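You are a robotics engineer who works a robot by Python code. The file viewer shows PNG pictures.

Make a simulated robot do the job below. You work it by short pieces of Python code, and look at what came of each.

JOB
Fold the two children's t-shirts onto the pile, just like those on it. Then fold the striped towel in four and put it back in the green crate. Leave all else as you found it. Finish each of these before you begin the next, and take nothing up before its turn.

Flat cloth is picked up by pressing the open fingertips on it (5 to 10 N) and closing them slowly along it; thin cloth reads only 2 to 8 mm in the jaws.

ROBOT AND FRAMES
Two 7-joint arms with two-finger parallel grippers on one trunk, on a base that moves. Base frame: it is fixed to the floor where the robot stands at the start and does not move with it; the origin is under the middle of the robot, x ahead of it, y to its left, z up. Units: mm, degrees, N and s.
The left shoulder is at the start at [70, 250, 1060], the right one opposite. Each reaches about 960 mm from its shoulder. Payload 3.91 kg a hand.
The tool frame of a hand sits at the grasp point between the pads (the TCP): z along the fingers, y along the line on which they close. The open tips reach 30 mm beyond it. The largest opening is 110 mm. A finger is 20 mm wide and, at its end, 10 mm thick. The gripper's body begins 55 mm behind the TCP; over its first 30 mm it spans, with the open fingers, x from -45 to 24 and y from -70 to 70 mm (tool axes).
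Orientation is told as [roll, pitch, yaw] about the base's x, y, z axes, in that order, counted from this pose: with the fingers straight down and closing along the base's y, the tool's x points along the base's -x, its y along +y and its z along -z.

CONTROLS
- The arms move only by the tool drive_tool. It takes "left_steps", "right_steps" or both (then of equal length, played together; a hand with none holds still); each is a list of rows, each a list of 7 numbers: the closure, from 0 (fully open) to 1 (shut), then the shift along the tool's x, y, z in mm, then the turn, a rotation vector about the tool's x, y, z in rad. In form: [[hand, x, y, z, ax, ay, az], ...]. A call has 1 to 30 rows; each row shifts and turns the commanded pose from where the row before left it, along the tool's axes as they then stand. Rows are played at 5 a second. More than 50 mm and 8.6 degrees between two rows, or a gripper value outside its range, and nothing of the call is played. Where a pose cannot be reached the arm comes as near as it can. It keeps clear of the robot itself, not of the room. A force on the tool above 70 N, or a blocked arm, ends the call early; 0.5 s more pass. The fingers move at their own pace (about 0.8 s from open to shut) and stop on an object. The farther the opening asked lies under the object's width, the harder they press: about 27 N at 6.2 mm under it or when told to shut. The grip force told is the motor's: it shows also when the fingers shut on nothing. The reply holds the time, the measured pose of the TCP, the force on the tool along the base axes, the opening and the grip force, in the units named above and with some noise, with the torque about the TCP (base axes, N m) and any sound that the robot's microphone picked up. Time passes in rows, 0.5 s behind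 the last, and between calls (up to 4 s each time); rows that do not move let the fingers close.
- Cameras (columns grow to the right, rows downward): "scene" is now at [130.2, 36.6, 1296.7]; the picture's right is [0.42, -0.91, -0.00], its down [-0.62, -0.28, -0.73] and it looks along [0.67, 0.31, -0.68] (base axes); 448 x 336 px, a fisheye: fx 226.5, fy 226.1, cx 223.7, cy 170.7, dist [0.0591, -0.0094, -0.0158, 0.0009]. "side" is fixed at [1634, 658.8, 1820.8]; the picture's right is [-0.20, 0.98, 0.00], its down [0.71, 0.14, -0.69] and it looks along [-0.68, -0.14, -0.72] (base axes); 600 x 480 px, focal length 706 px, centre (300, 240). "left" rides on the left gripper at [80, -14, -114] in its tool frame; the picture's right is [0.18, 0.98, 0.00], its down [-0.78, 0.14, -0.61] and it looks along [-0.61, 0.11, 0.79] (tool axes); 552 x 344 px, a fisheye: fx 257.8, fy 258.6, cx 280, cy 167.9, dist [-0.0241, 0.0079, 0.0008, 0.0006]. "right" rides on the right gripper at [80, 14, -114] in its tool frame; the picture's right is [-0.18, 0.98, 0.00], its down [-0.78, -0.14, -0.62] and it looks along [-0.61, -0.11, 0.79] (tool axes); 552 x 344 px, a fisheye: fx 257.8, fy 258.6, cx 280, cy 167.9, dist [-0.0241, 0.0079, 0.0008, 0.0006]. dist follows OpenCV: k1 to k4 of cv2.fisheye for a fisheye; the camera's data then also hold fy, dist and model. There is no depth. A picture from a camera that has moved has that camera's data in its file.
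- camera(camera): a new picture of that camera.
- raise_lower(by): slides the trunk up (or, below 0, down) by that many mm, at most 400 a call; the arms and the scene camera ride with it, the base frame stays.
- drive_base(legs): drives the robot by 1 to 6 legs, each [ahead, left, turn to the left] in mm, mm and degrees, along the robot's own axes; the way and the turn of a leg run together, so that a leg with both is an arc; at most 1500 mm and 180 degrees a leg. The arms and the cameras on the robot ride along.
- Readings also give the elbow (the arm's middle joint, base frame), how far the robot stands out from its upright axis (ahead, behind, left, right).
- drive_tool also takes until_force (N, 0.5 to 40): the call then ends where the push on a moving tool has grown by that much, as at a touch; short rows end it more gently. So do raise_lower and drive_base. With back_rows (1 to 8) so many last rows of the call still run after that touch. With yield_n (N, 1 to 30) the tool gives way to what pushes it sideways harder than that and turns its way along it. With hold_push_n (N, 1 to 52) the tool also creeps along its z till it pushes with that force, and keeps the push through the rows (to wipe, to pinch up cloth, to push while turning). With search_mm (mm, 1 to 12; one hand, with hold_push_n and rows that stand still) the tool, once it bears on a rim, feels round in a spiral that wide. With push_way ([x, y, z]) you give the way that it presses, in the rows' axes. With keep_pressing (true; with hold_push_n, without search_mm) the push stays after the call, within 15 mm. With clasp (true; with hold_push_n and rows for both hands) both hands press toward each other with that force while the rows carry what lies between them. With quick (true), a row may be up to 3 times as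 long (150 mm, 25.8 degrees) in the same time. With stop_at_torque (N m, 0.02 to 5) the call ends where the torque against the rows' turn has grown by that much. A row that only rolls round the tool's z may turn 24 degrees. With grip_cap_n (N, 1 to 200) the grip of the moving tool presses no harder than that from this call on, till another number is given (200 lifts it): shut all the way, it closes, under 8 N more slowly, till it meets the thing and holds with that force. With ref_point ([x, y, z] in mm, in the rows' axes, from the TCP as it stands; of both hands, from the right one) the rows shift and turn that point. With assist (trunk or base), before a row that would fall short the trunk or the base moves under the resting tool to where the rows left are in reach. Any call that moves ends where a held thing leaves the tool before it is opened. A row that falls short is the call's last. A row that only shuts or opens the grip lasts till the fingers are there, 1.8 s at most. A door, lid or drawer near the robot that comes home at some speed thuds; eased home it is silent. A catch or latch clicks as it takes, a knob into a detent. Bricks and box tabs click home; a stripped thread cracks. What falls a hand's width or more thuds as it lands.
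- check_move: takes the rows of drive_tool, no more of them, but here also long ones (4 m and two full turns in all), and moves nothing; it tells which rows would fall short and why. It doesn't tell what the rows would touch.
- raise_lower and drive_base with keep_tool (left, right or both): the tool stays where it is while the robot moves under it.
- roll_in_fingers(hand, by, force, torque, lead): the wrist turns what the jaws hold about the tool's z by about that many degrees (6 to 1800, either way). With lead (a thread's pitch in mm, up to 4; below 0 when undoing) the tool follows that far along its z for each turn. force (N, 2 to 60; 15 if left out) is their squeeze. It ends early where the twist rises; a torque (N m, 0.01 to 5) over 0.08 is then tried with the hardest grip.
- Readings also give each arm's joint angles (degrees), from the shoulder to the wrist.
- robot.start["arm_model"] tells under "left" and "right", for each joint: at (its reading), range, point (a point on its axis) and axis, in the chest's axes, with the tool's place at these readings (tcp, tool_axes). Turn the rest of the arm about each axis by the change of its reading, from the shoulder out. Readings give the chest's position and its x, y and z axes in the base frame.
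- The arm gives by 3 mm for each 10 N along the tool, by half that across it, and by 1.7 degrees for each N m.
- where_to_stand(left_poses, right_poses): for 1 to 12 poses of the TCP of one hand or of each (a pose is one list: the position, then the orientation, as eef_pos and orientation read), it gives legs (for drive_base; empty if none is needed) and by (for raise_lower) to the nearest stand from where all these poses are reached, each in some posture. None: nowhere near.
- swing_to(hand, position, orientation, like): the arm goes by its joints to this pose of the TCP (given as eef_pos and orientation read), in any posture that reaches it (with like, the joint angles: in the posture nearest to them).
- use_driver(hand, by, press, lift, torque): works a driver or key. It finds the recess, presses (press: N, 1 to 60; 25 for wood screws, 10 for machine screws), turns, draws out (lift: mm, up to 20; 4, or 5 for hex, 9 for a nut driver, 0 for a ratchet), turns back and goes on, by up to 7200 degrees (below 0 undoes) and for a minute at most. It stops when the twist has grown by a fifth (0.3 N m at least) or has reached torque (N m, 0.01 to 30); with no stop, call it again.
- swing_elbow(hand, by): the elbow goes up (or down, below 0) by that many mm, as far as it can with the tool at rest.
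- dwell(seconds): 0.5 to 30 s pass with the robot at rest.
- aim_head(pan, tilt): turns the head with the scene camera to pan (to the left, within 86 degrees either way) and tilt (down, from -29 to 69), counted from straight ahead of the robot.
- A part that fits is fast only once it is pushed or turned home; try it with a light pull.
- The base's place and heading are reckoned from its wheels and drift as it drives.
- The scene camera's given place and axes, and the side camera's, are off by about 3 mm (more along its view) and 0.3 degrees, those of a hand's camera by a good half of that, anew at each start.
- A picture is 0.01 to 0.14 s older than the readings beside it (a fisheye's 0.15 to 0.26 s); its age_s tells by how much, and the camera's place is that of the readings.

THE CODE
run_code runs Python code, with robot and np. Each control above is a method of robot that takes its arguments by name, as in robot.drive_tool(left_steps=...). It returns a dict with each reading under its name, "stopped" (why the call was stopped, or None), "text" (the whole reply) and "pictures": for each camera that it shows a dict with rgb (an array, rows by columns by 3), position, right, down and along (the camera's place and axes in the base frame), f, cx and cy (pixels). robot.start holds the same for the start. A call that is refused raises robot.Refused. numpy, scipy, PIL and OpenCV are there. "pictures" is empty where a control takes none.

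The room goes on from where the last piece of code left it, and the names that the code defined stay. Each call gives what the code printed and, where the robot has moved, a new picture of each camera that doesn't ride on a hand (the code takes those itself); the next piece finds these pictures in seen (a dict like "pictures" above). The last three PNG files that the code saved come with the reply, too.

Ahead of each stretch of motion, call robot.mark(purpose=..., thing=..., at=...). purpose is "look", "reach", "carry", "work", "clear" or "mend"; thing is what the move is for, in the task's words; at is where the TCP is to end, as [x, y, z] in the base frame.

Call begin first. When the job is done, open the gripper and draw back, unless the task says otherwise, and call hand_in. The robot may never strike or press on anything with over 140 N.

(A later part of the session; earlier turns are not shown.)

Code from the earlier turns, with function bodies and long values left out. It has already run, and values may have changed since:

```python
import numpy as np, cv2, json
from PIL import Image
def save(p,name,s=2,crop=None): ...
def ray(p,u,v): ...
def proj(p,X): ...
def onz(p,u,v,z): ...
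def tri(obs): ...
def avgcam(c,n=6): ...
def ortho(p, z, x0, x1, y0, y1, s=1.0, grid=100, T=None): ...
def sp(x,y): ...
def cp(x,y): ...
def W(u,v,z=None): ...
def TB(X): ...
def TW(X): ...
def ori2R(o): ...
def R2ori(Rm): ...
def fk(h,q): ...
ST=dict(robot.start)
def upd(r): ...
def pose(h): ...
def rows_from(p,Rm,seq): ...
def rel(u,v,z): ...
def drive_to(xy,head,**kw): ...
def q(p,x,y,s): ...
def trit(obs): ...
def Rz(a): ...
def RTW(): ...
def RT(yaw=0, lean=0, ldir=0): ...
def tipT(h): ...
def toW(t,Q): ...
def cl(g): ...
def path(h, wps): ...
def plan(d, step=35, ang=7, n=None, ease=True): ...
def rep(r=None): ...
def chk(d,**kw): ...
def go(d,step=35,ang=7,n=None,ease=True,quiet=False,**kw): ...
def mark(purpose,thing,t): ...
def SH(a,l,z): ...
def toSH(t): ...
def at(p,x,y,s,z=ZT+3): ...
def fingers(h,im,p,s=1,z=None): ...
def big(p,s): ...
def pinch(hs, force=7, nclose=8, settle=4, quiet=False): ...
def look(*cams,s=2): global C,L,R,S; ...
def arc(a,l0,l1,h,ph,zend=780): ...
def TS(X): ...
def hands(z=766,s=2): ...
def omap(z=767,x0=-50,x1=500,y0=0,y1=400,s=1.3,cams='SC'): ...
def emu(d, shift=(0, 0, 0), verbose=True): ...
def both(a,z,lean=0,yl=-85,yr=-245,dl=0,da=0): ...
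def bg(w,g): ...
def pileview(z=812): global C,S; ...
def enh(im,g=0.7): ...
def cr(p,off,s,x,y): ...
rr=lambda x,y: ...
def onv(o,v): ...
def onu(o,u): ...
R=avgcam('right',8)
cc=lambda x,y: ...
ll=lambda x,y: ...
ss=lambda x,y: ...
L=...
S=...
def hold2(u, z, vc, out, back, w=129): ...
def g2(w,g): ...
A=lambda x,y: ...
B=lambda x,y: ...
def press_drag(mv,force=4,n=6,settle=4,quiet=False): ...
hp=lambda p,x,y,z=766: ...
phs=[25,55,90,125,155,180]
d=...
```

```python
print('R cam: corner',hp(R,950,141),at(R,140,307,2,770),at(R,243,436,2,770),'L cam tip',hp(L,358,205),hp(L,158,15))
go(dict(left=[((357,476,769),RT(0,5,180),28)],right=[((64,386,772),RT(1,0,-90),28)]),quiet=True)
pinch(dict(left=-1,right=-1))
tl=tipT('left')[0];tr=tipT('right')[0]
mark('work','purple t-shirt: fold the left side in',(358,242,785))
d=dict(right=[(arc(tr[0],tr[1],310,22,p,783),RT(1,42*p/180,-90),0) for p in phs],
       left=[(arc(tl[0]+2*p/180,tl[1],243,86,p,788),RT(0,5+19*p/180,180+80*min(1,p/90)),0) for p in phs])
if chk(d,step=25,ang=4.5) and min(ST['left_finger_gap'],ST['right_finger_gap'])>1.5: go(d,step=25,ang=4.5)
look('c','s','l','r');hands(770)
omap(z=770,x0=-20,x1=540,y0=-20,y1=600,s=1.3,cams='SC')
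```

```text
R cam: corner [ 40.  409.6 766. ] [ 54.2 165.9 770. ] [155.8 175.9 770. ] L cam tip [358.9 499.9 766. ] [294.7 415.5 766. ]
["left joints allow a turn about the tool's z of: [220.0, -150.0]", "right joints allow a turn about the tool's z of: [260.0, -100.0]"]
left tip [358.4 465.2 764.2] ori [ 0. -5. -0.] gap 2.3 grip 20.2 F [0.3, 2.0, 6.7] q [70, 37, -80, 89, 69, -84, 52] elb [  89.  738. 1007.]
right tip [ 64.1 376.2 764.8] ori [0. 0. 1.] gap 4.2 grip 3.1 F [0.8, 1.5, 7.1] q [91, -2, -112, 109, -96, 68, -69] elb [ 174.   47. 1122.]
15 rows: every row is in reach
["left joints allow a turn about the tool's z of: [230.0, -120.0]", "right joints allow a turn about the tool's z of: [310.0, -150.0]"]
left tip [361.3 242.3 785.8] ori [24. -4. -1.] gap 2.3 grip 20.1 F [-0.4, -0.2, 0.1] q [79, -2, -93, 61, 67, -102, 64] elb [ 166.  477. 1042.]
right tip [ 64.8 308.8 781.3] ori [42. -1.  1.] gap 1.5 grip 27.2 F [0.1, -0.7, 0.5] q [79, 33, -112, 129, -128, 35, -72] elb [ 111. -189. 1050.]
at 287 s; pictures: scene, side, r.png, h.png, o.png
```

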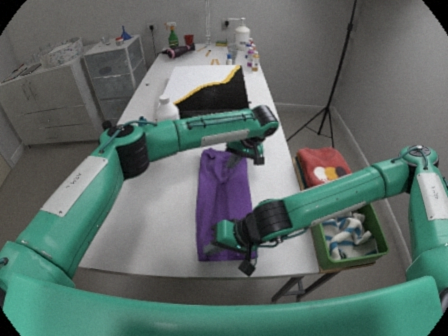

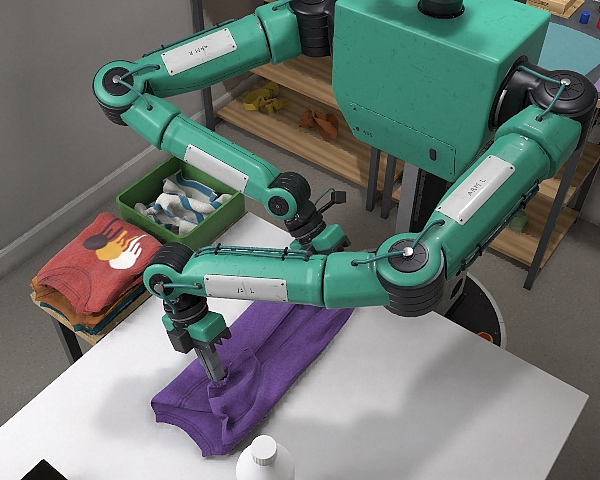

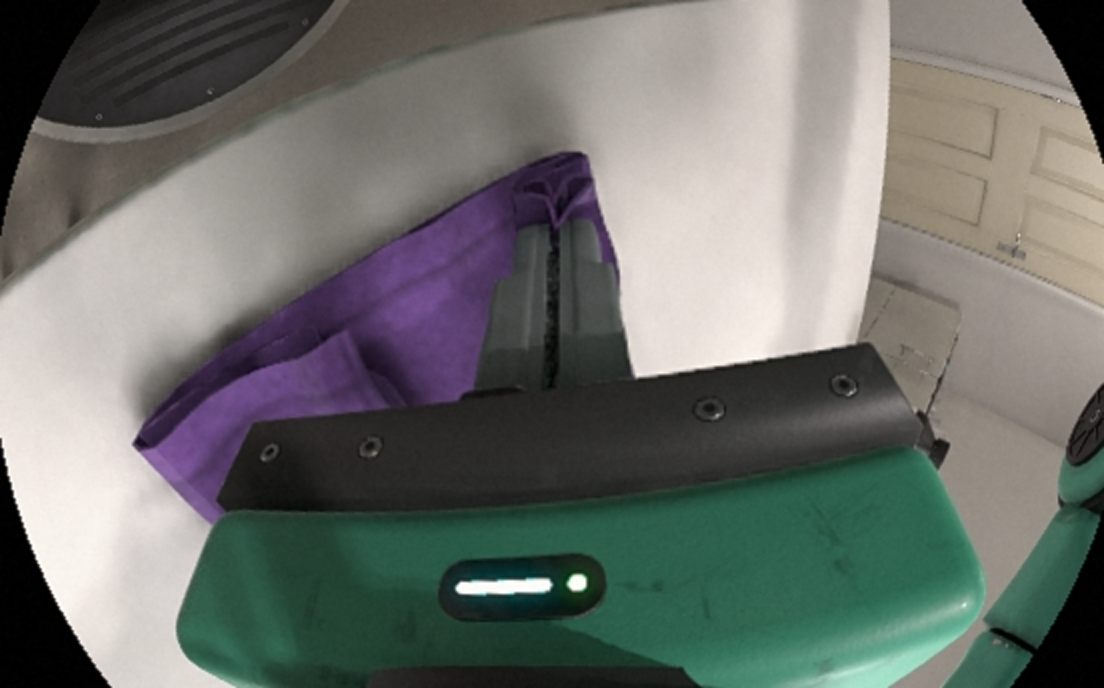

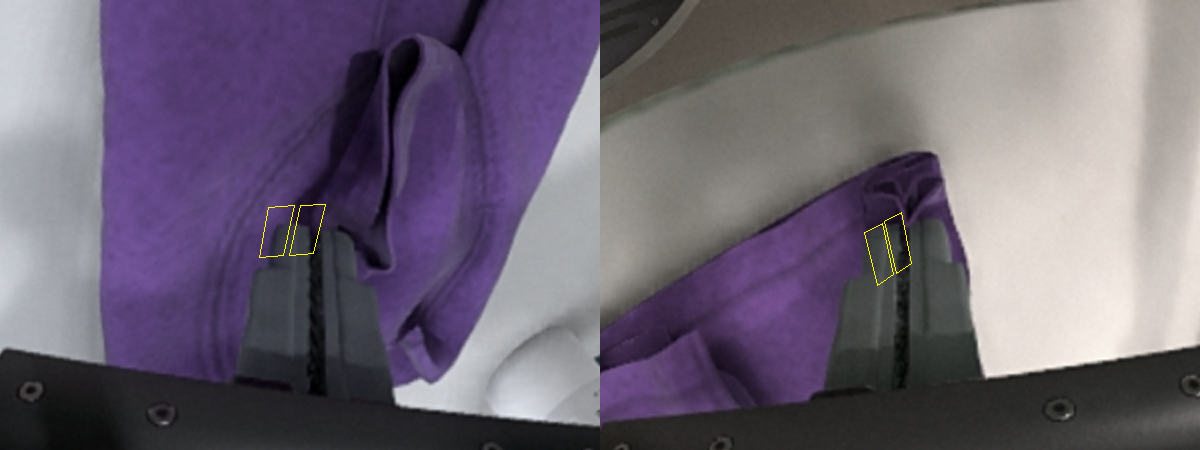

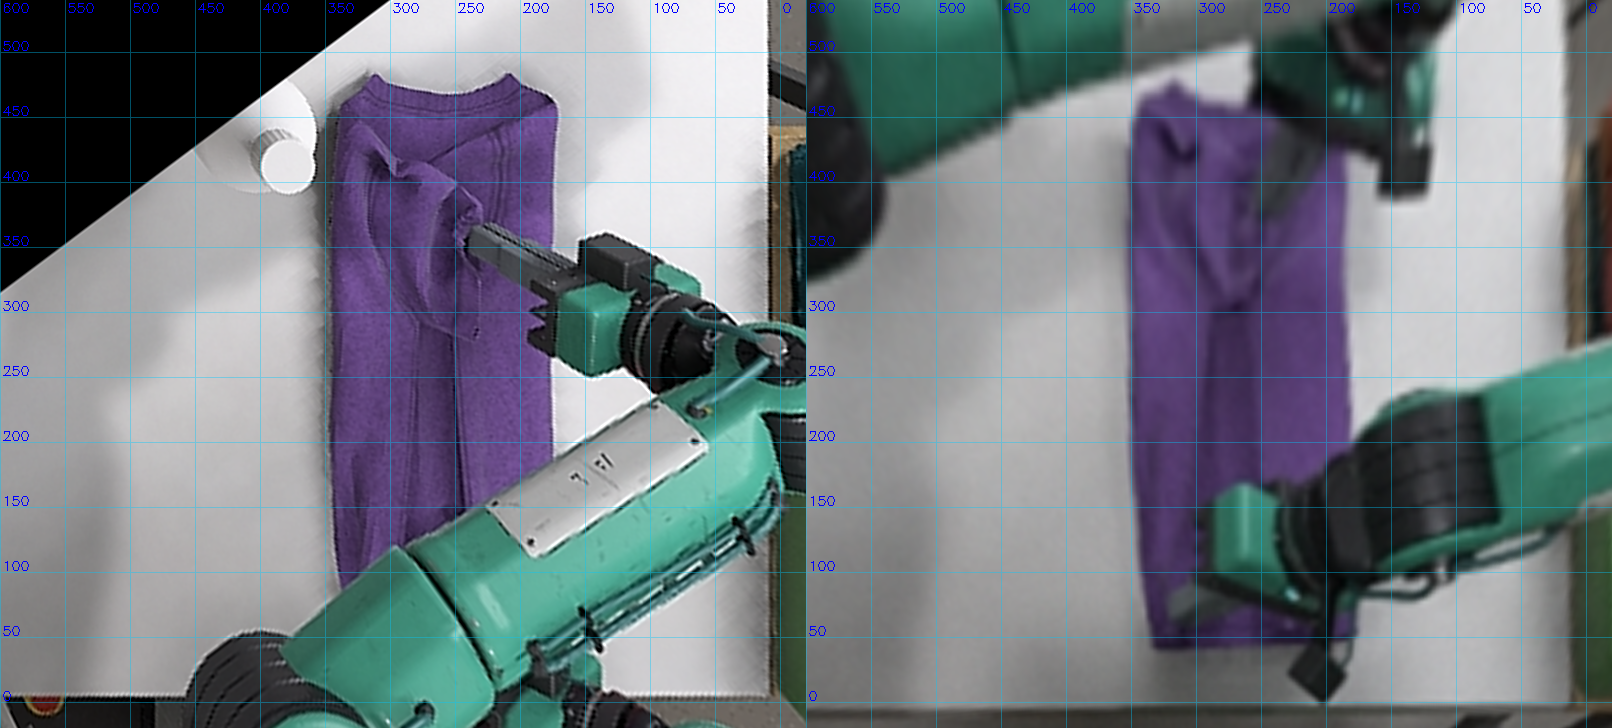

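```python
mark('clear','purple t-shirt: left side',(355,185,815))
d=dict(right=[((65,303,785),RT(1,38,-90),20),((65,292,782),RT(1,24,-90),24),((65,272,779.5),RT(1,14,-90),24),((65,255,781),RT(1,8,-90),24),((62,235,822),RT(0,4,-90),30)],
       left=[((361,238,788),RT(0,21,-100),22),((360,222,783),RT(0,12,-110),24),((358,200,780),RT(0,8,-130),24),((358,180,780),RT(0,8,-160),24),((335,185,822),RT(0,8,180),30)])
if chk(d,step=22,ang=5): go(d,step=22,ang=5)
look('c','s','l','r');hands(770)
omap(z=772,x0=-20,x1=540,y0=50,y1=450,s=1.6,cams='SC')
```

```text
11 rows: every row is in reach
["left joints allow a turn about the tool's z of: [240.0, -130.0]", "right joints allow a turn about the tool's z of: [260.0, -100.0]"]
left tip [334.  185.9 821.2] ori [ 0. -7. -0.] gap 29.3 grip 0.1 F [0.0, 0.0, 0.0] q [77, 5, -84, 78, 69, -90, 71] elb [ 166.  530. 1032.]
right tip [ 60.6 235.  820.9] ori [ 4.  0. -0.] gap 28.9 grip 0.1 F [-0.2, -0.6, 0.0] q [99, 22, -113, 131, -98, 66, -70] elb [ 150. -115. 1173.]
at 290 s; pictures: scene, side, r.png, h.png, o.png
```

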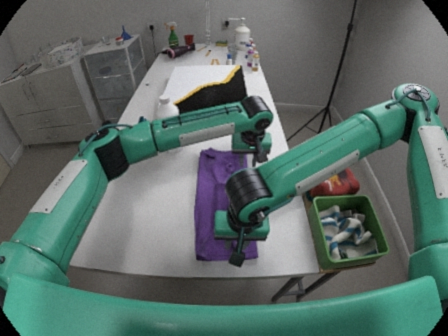

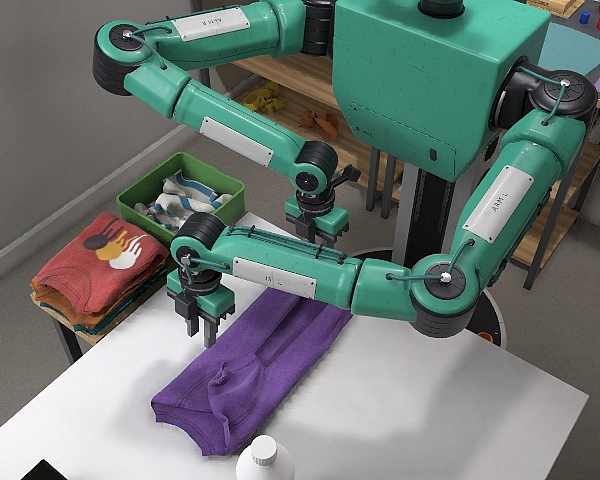

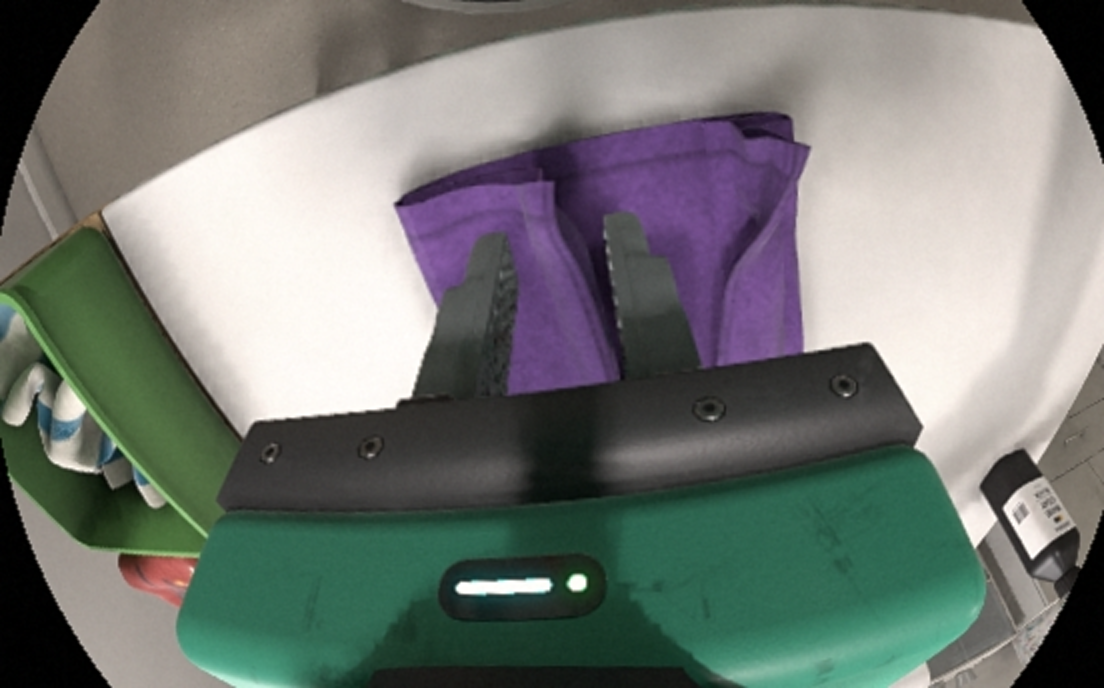

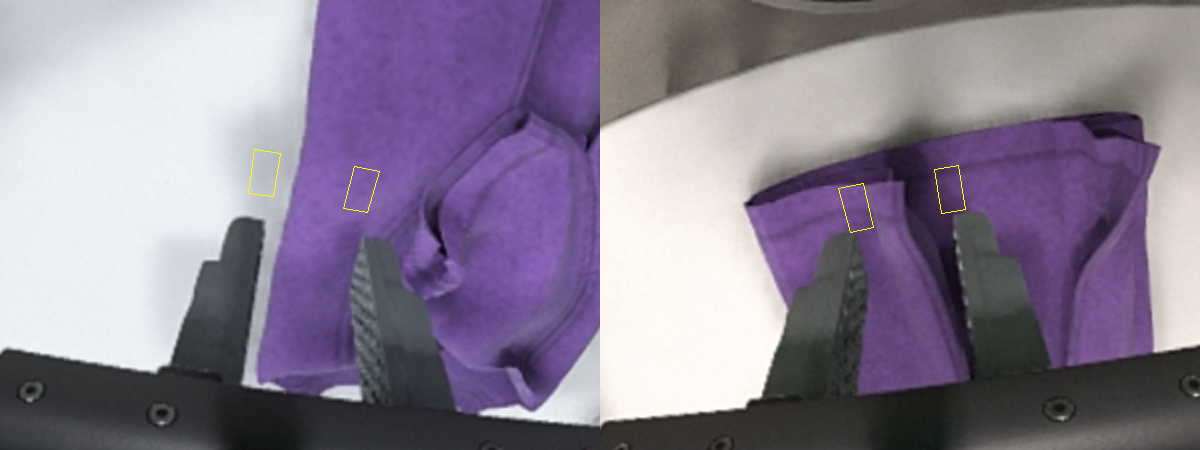

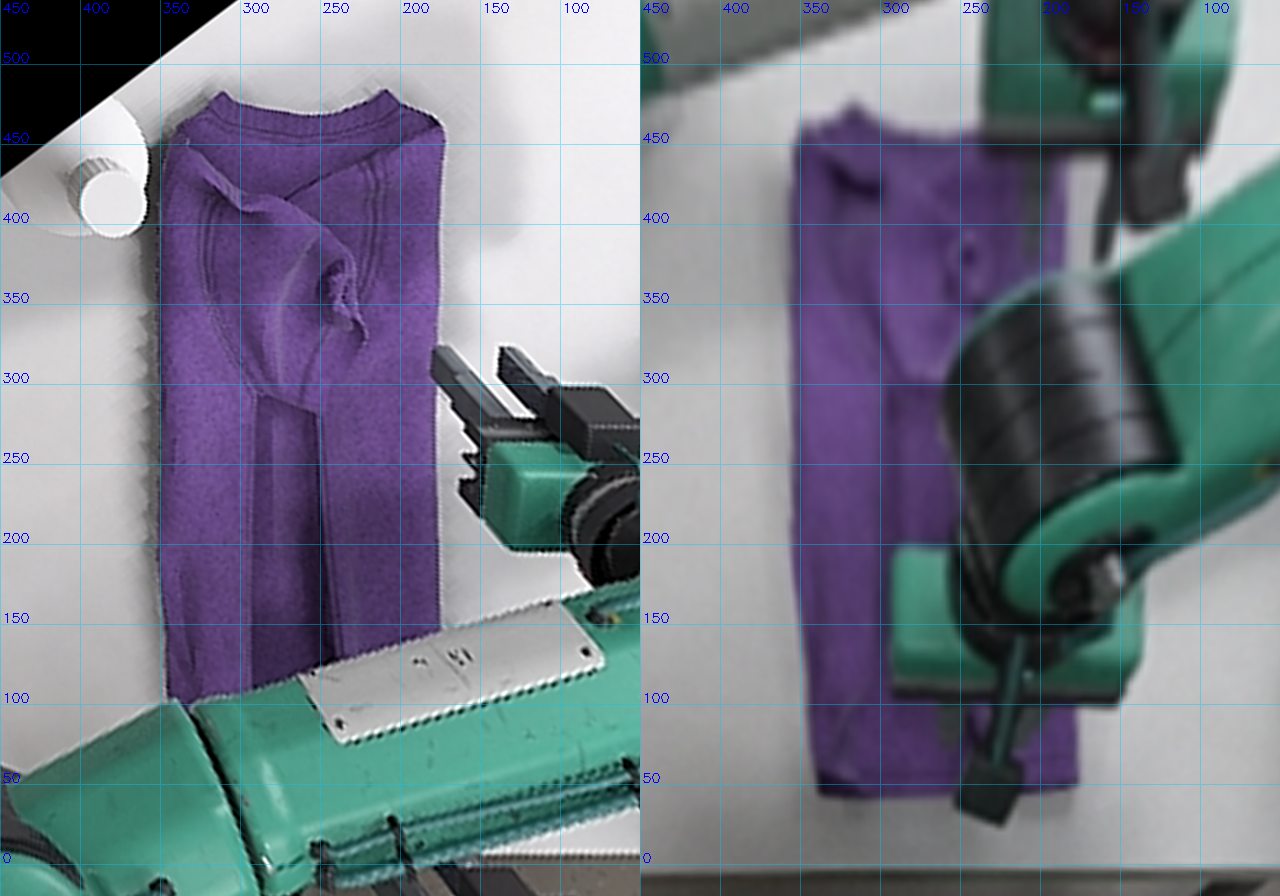

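```python
save(enh(S['rgb'],.55),'a.png',9,crop=(180,335,290,435))
save(enh(L['rgb'],.5),'b.png',6,crop=(290,40,450,215))
print([at(R,x,y,2,z) for x,y,z in [(808,148,778),(790,116,770),(730,123,776),(735,265,776),(398,205,772),(552,183,778)]])
```

```text
[array([ 52. , 344.5, 778. ]), array([ 39.7, 340. , 770. ]), array([ 38.6, 309.7, 776. ]), array([104.7, 310. , 776. ]), array([ 47.5, 173.1, 772. ]), array([ 51.1, 236.1, 778. ])]
at 290 s; pictures: a.png, b.png
```

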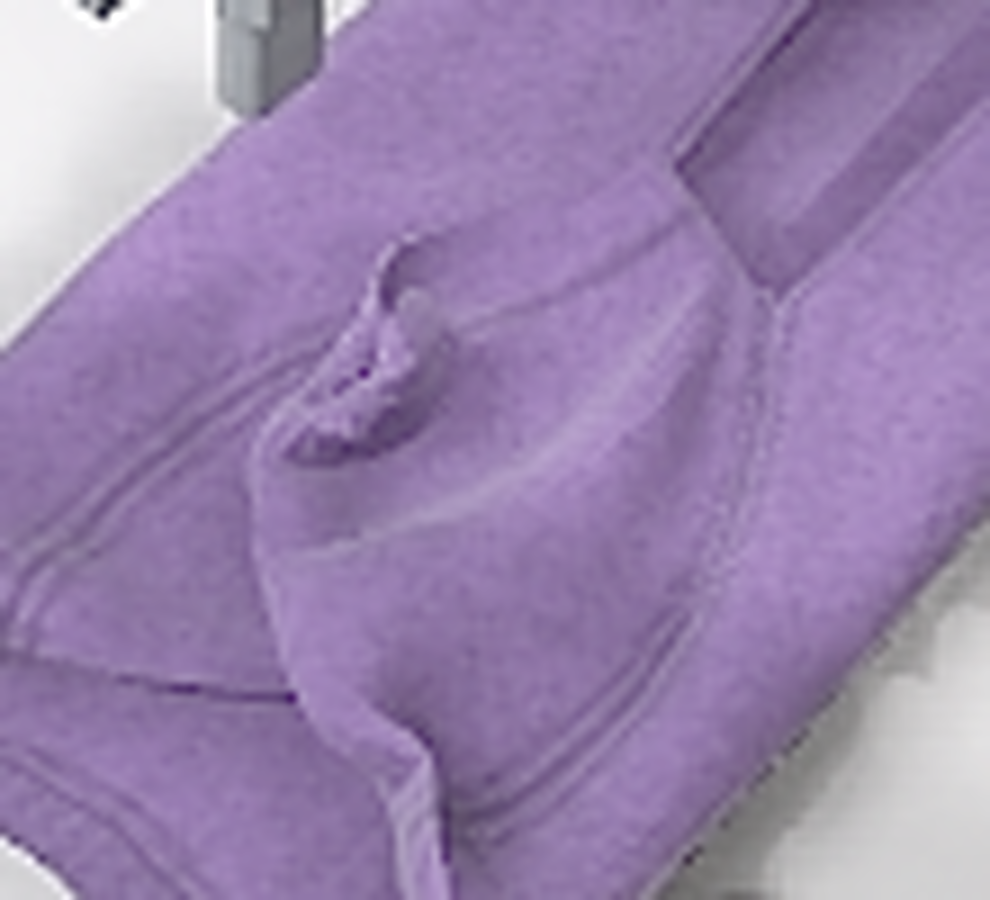

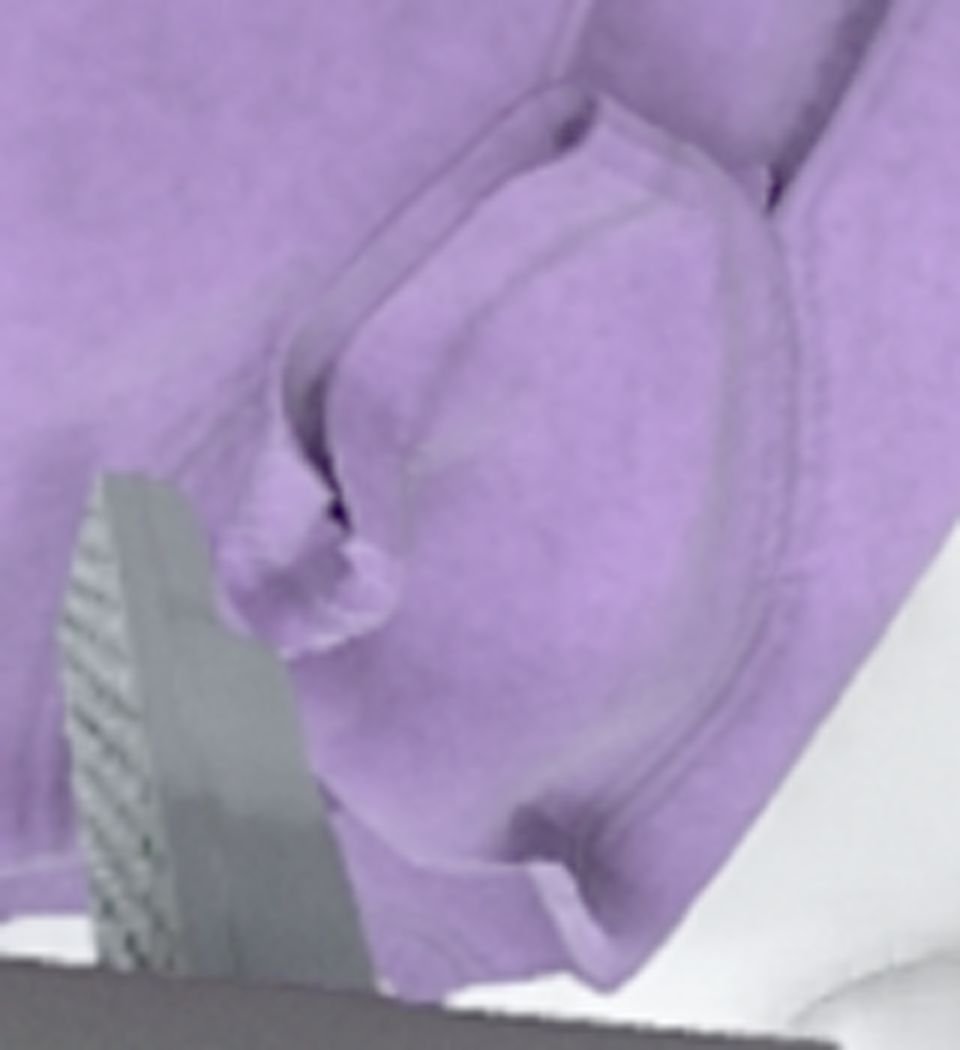

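```python
A=lambda x,y:cr(S,(180,335),9,x,y); B=lambda x,y:cr(L,(290,40),6,x,y)
for a,b in [((678,168),(600,98)),((775,292),(772,212)),((445,345),(398,590)),((425,745),(530,862)),((415,240),(330,380)),((470,328),(410,440))]:
    print(trit([A(*a),B(*b)]))
```

```text
(array([283. , 257. , 777.7]), [[0.6, -0.2], [-1.3, 0.8]])
(array([291.7, 289.2, 774.1]), [[1.0, -0.4], [-1.8, 1.0]])
(array([350.5, 252.4, 792.7]), [[-1.0, -0.0], [1.9, -0.9]])
(array([411.4, 302.7, 782.1]), [[0.5, -0.0], [-0.7, 0.3]])
(array([329.1, 232. , 784.5]), [[1.8, -0.1], [-3.6, 1.8]])
(array([336.9, 249.4, 779.2]), [[0.6, -0.0], [-1.1, 0.6]])
at 290 s; pictures: none, as the robot has not moved
```

```python
mark('work','purple t-shirt: wipe the left sleeve and hem flat',(362,200,781))
d=dict(right=[((60,315,815),RT(1,2,-90),16),((60,356,796),RT(1,0,-90),12),((61,352,777),RT(1,0,-90),12),((60,315,775),RT(1,2,-90),12),((58,272,775.5),RT(1,4,-90),12),((56,250,785),RT(0,4,-90),16),((50,215,830),RT(-15,4,-90),30)],
       left=[((350,245,818),RT(0,7,180),16),((357,278,800),RT(0,6,180),12),((357,275,781),RT(0,6,180),12),((360,245,780),RT(0,6,180),12),((363,208,779),RT(0,7,180),12),((363,196,790),RT(0,8,180),16),((325,240,835),RT(-10,6,180),30)])
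if chk(d,step=24): go(d,step=24)
look('c','s','l','r');hands(770)
omap(z=772,x0=-20,x1=540,y0=50,y1=450,s=1.6,cams='SC')
```

```text
16 rows: every row is in reach
["left joints allow a turn about the tool's z of: [230.0, -130.0]", "right joints allow a turn about the tool's z of: [230.0, -120.0]"]
left tip [325.6 240.  834.8] ori [  1.  -6. -10.] gap 30.0 grip 0.0 F [-0.1, -0.2, 0.2] q [78, 13, -84, 85, 72, -90, 62] elb [ 163.  585. 1043.]
right tip [ 50.1 215.8 829.8] ori [  4.   1. -15.] gap 28.1 grip 0.1 F [0.1, -0.5, 0.2] q [101, 24, -114, 135, -99, 66, -54] elb [ 142. -131. 1184.]
at 294 s; pictures: scene, side, r.png, h.png, o.png
```

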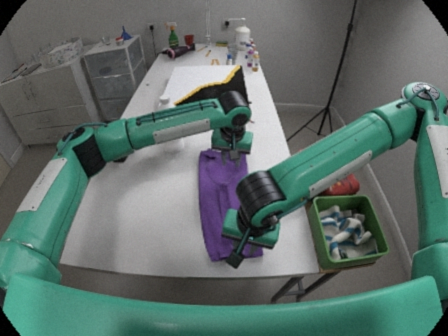

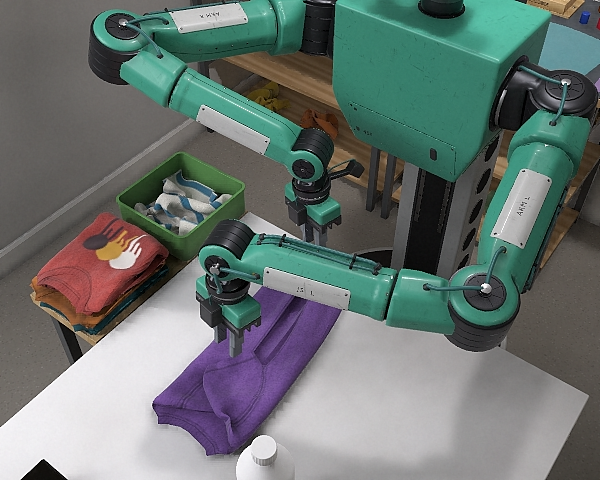

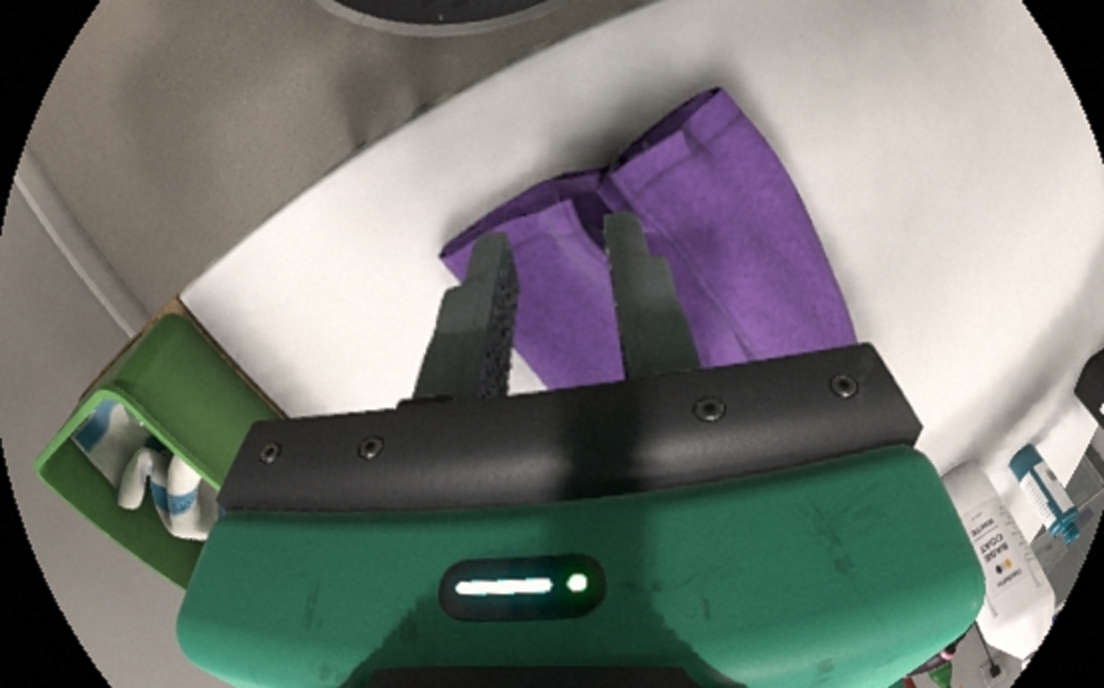

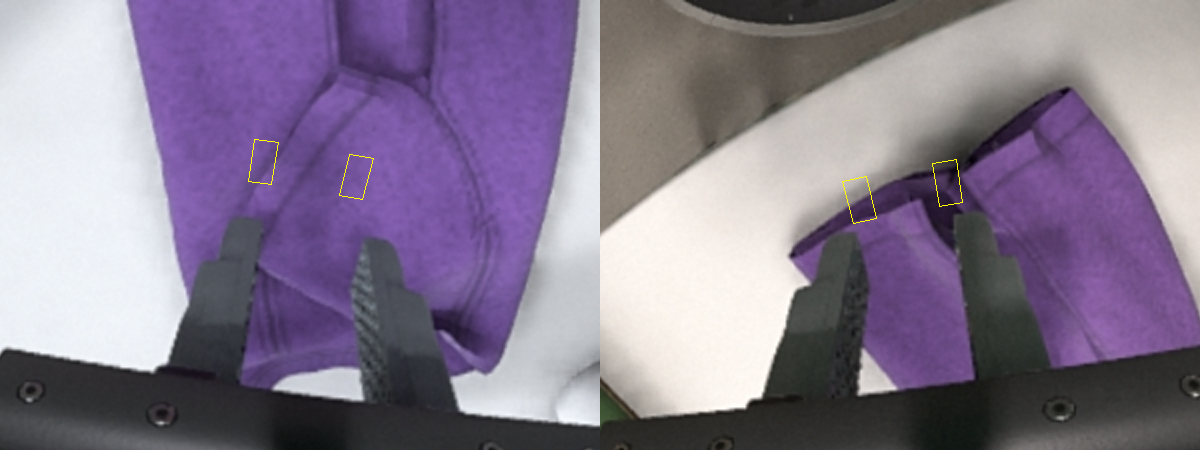

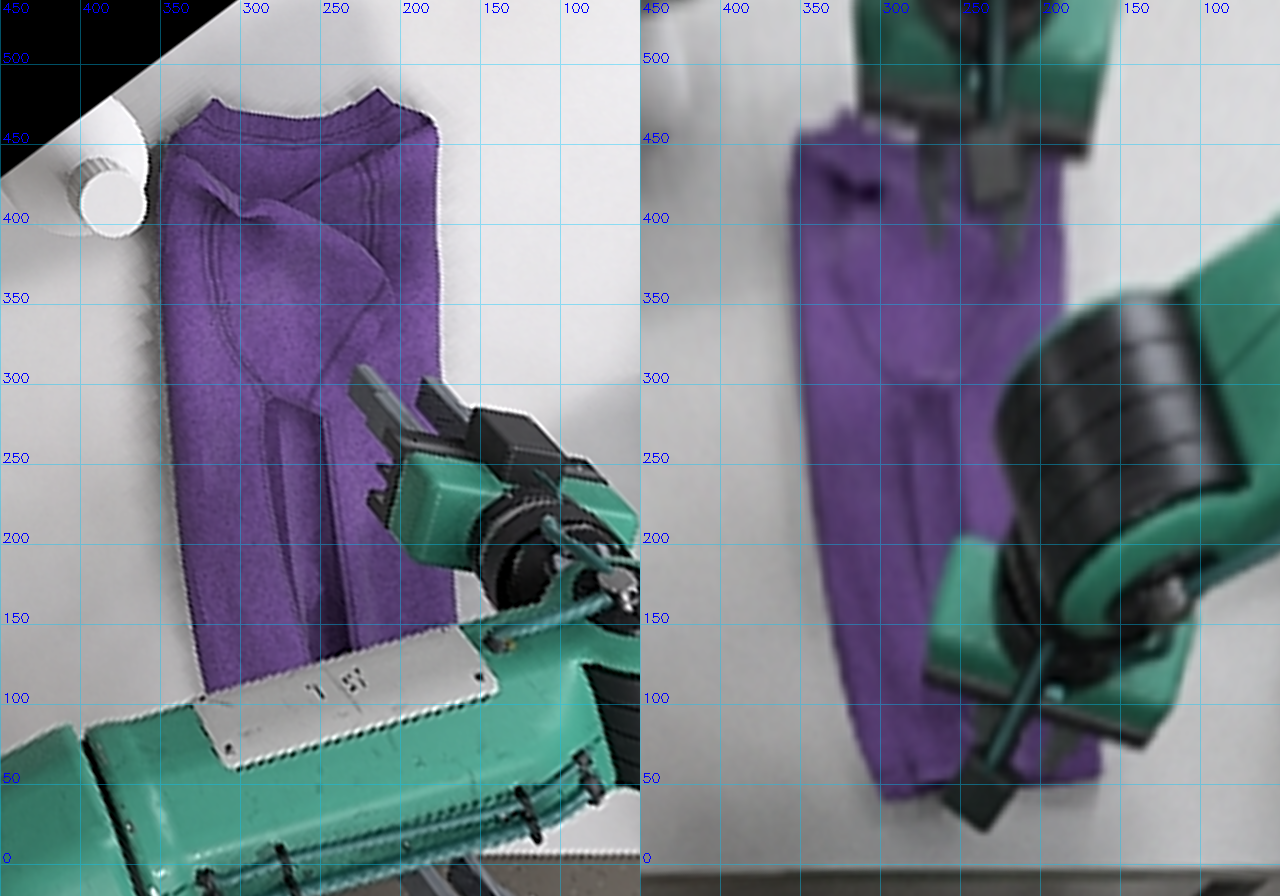

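```python
mark('reach','purple t-shirt: hem corners',(58,222,815))
r=drive_to(W(-428,185),-25.4);rep(r)
d=dict(left=[((170,290,842),RT(-35,6,120),36),((95,350,838),RT(-70,8,90),36),((52,288,818),RT(-88,8,90),36)],
       right=[((-45,120,848),RT(-85,2,-90),36),((20,130,845),RT(-175,4,-90),36),((60,170,820),RT(-258,8,-90),36)])
if chk(d,ang=8): go(d,ang=8)
look('c','s','l','r');hands(768)
omap(z=772,x0=-20,x1=540,y0=50,y1=450,s=1.6,cams='SC')
```

```text
left tip [194.  164.9 836. ] ori [ 1. -6. -9.] gap 30.0 grip 0.1 F [-0.1, -0.2, 0.1] q [78, 13, -84, 86, 72, -91, 62] elb [  29.  510. 1043.]
right tip [-80.9 138.3 830.7] ori [  4.   1. -15.] gap 28.1 grip 0.1 F [-0.3, -0.3, 0.0] q [101, 24, -114, 135, -98, 66, -54] elb [  14. -207. 1184.]
43 rows: every row is in reach
["left joints allow a turn about the tool's z of: [160.0, -190.0]", "right joints allow a turn about the tool's z of: [0.0, -330.0]"]
left tip [ 52.1 287.4 817.6] ori [ -0.  -8. -88.] gap 36.1 grip 0.0 F [-0.1, 0.0, 0.0] q [74, 39, -85, 118, 78, -83, -10] elb [ -47.  676. 1034.]
right tip [ 60.8 169.3 819.8] ori [ -2.  -8. 102.] gap 34.2 grip 0.0 F [-0.2, -0.6, 0.5] q [95, 25, -108, 112, -91, 65, 164] elb [  16. -214. 1148.]
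at 306 s; pictures: scene, side, r.png, h.png, o.png
```

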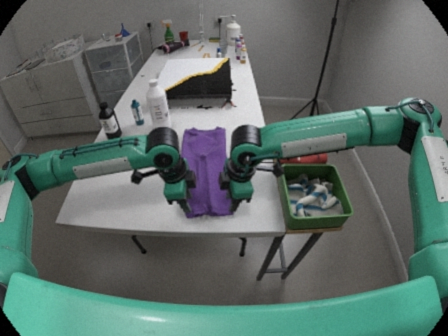

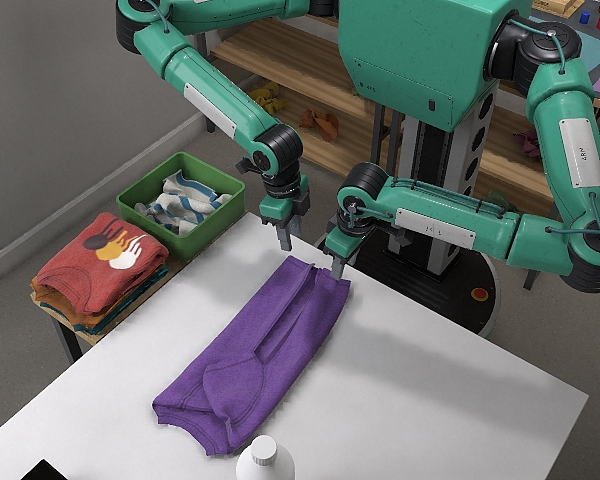

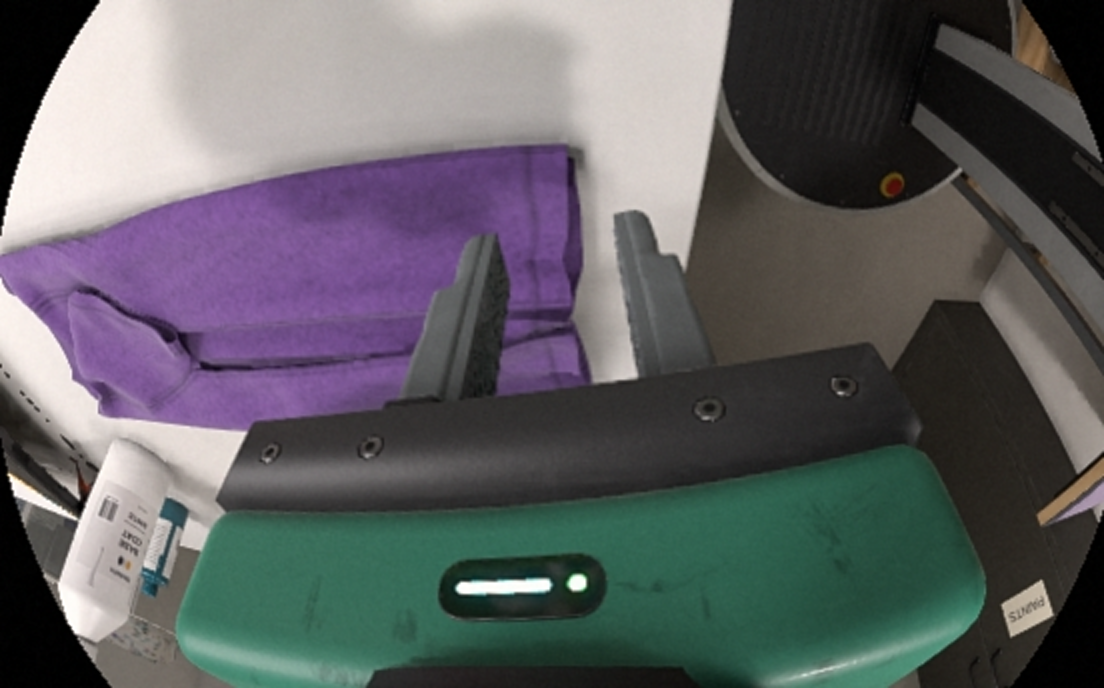

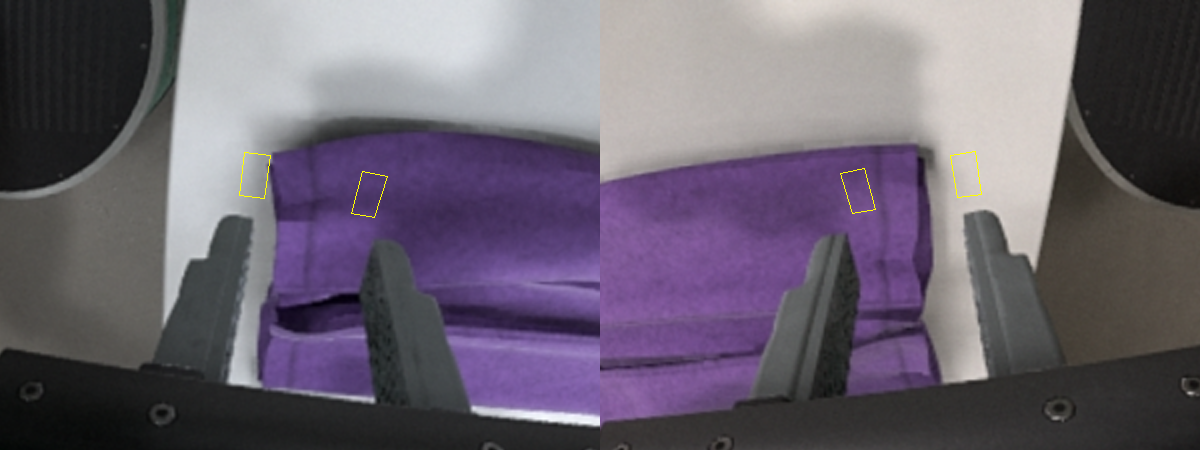

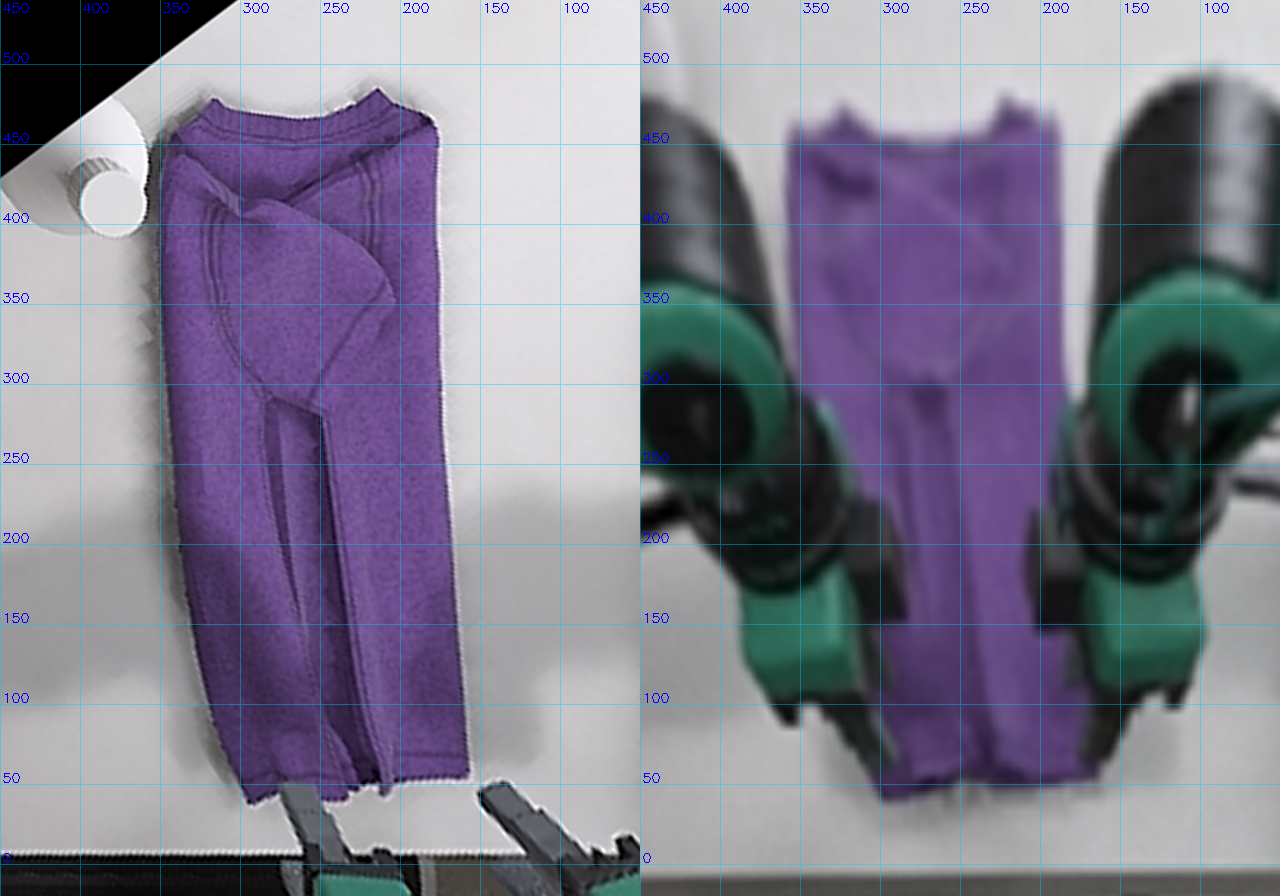

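```python
go(dict(left=[((57,283,772),RT(-90,5,90),36)],right=[((71,175,774),RT(-266,5,-90),36)]),quiet=True)
pinch(dict(left=1,right=-1),force=8)
tl=tipT('left')[0];tr=tipT('right')[0]
mark('work','purple t-shirt: draw the strip clear of the bottle',(-100,238,833))
d=dict(left=[((tl[0]-4,tl[1]+10,785),RT(-90,6,90),0),((10,299,805),RT(-90,7,80),0),((-100,301,833),RT(-90,9,50),0)],
       right=[((tr[0]-8,tr[1]-4,787),RT(-267,6,-90),0),((18,172,807),RT(-268,7,-80),0),((-92,174,835),RT(-268,9,-50),0)])
if chk(d,step=25) and min(ST['left_finger_gap'],ST['right_finger_gap'])>2: go(d,step=25)
look('c','s','l','r');hands(768)
omap(z=772,x0=-150,x1=450,y0=50,y1=450,s=1.5,cams='SC')
```

```text
["left joints allow a turn about the tool's z of: [160.0, -150.0]", "right joints allow a turn about the tool's z of: [0.0, -170.0]"]
left tip [ 70.9 280.9 766.5] ori [  0.  -5. -90.] gap 3.8 grip 5.6 F [-2.1, 1.9, 8.1] q [71, 36, -88, 112, 73, -82, -14] elb [ -40.  654. 1012.]
right tip [ 84.9 177.3 767.5] ori [-0. -5. 94.] gap 4.2 grip 27.0 F [-1.4, 0.3, 6.6] q [90, 21, -111, 104, -94, 65, 170] elb [  27. -185. 1117.]
9 rows: every row is in reach
["left joints allow a turn about the tool's z of: [180.0, -170.0]", "right joints allow a turn about the tool's z of: [30.0, -360.0]"]
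left tip [-98.2 302.4 829.9] ori [ -6.  -7. -90.] gap 3.4 grip 5.0 F [0.0, 0.0, -0.5] q [72, 43, -86, 139, 79, -87, 5] elb [ -68.  697. 1027.]
right tip [-90.7 174.2 832.1] ori [ 6. -7. 92.] gap 3.8 grip 27.3 F [0.0, -0.2, 0.2] q [137, -10, -144, 130, -43, 13, 163] elb [ -74.   16. 1397.]
at 314 s; pictures: scene, side, r.png, h.png, o.png
```

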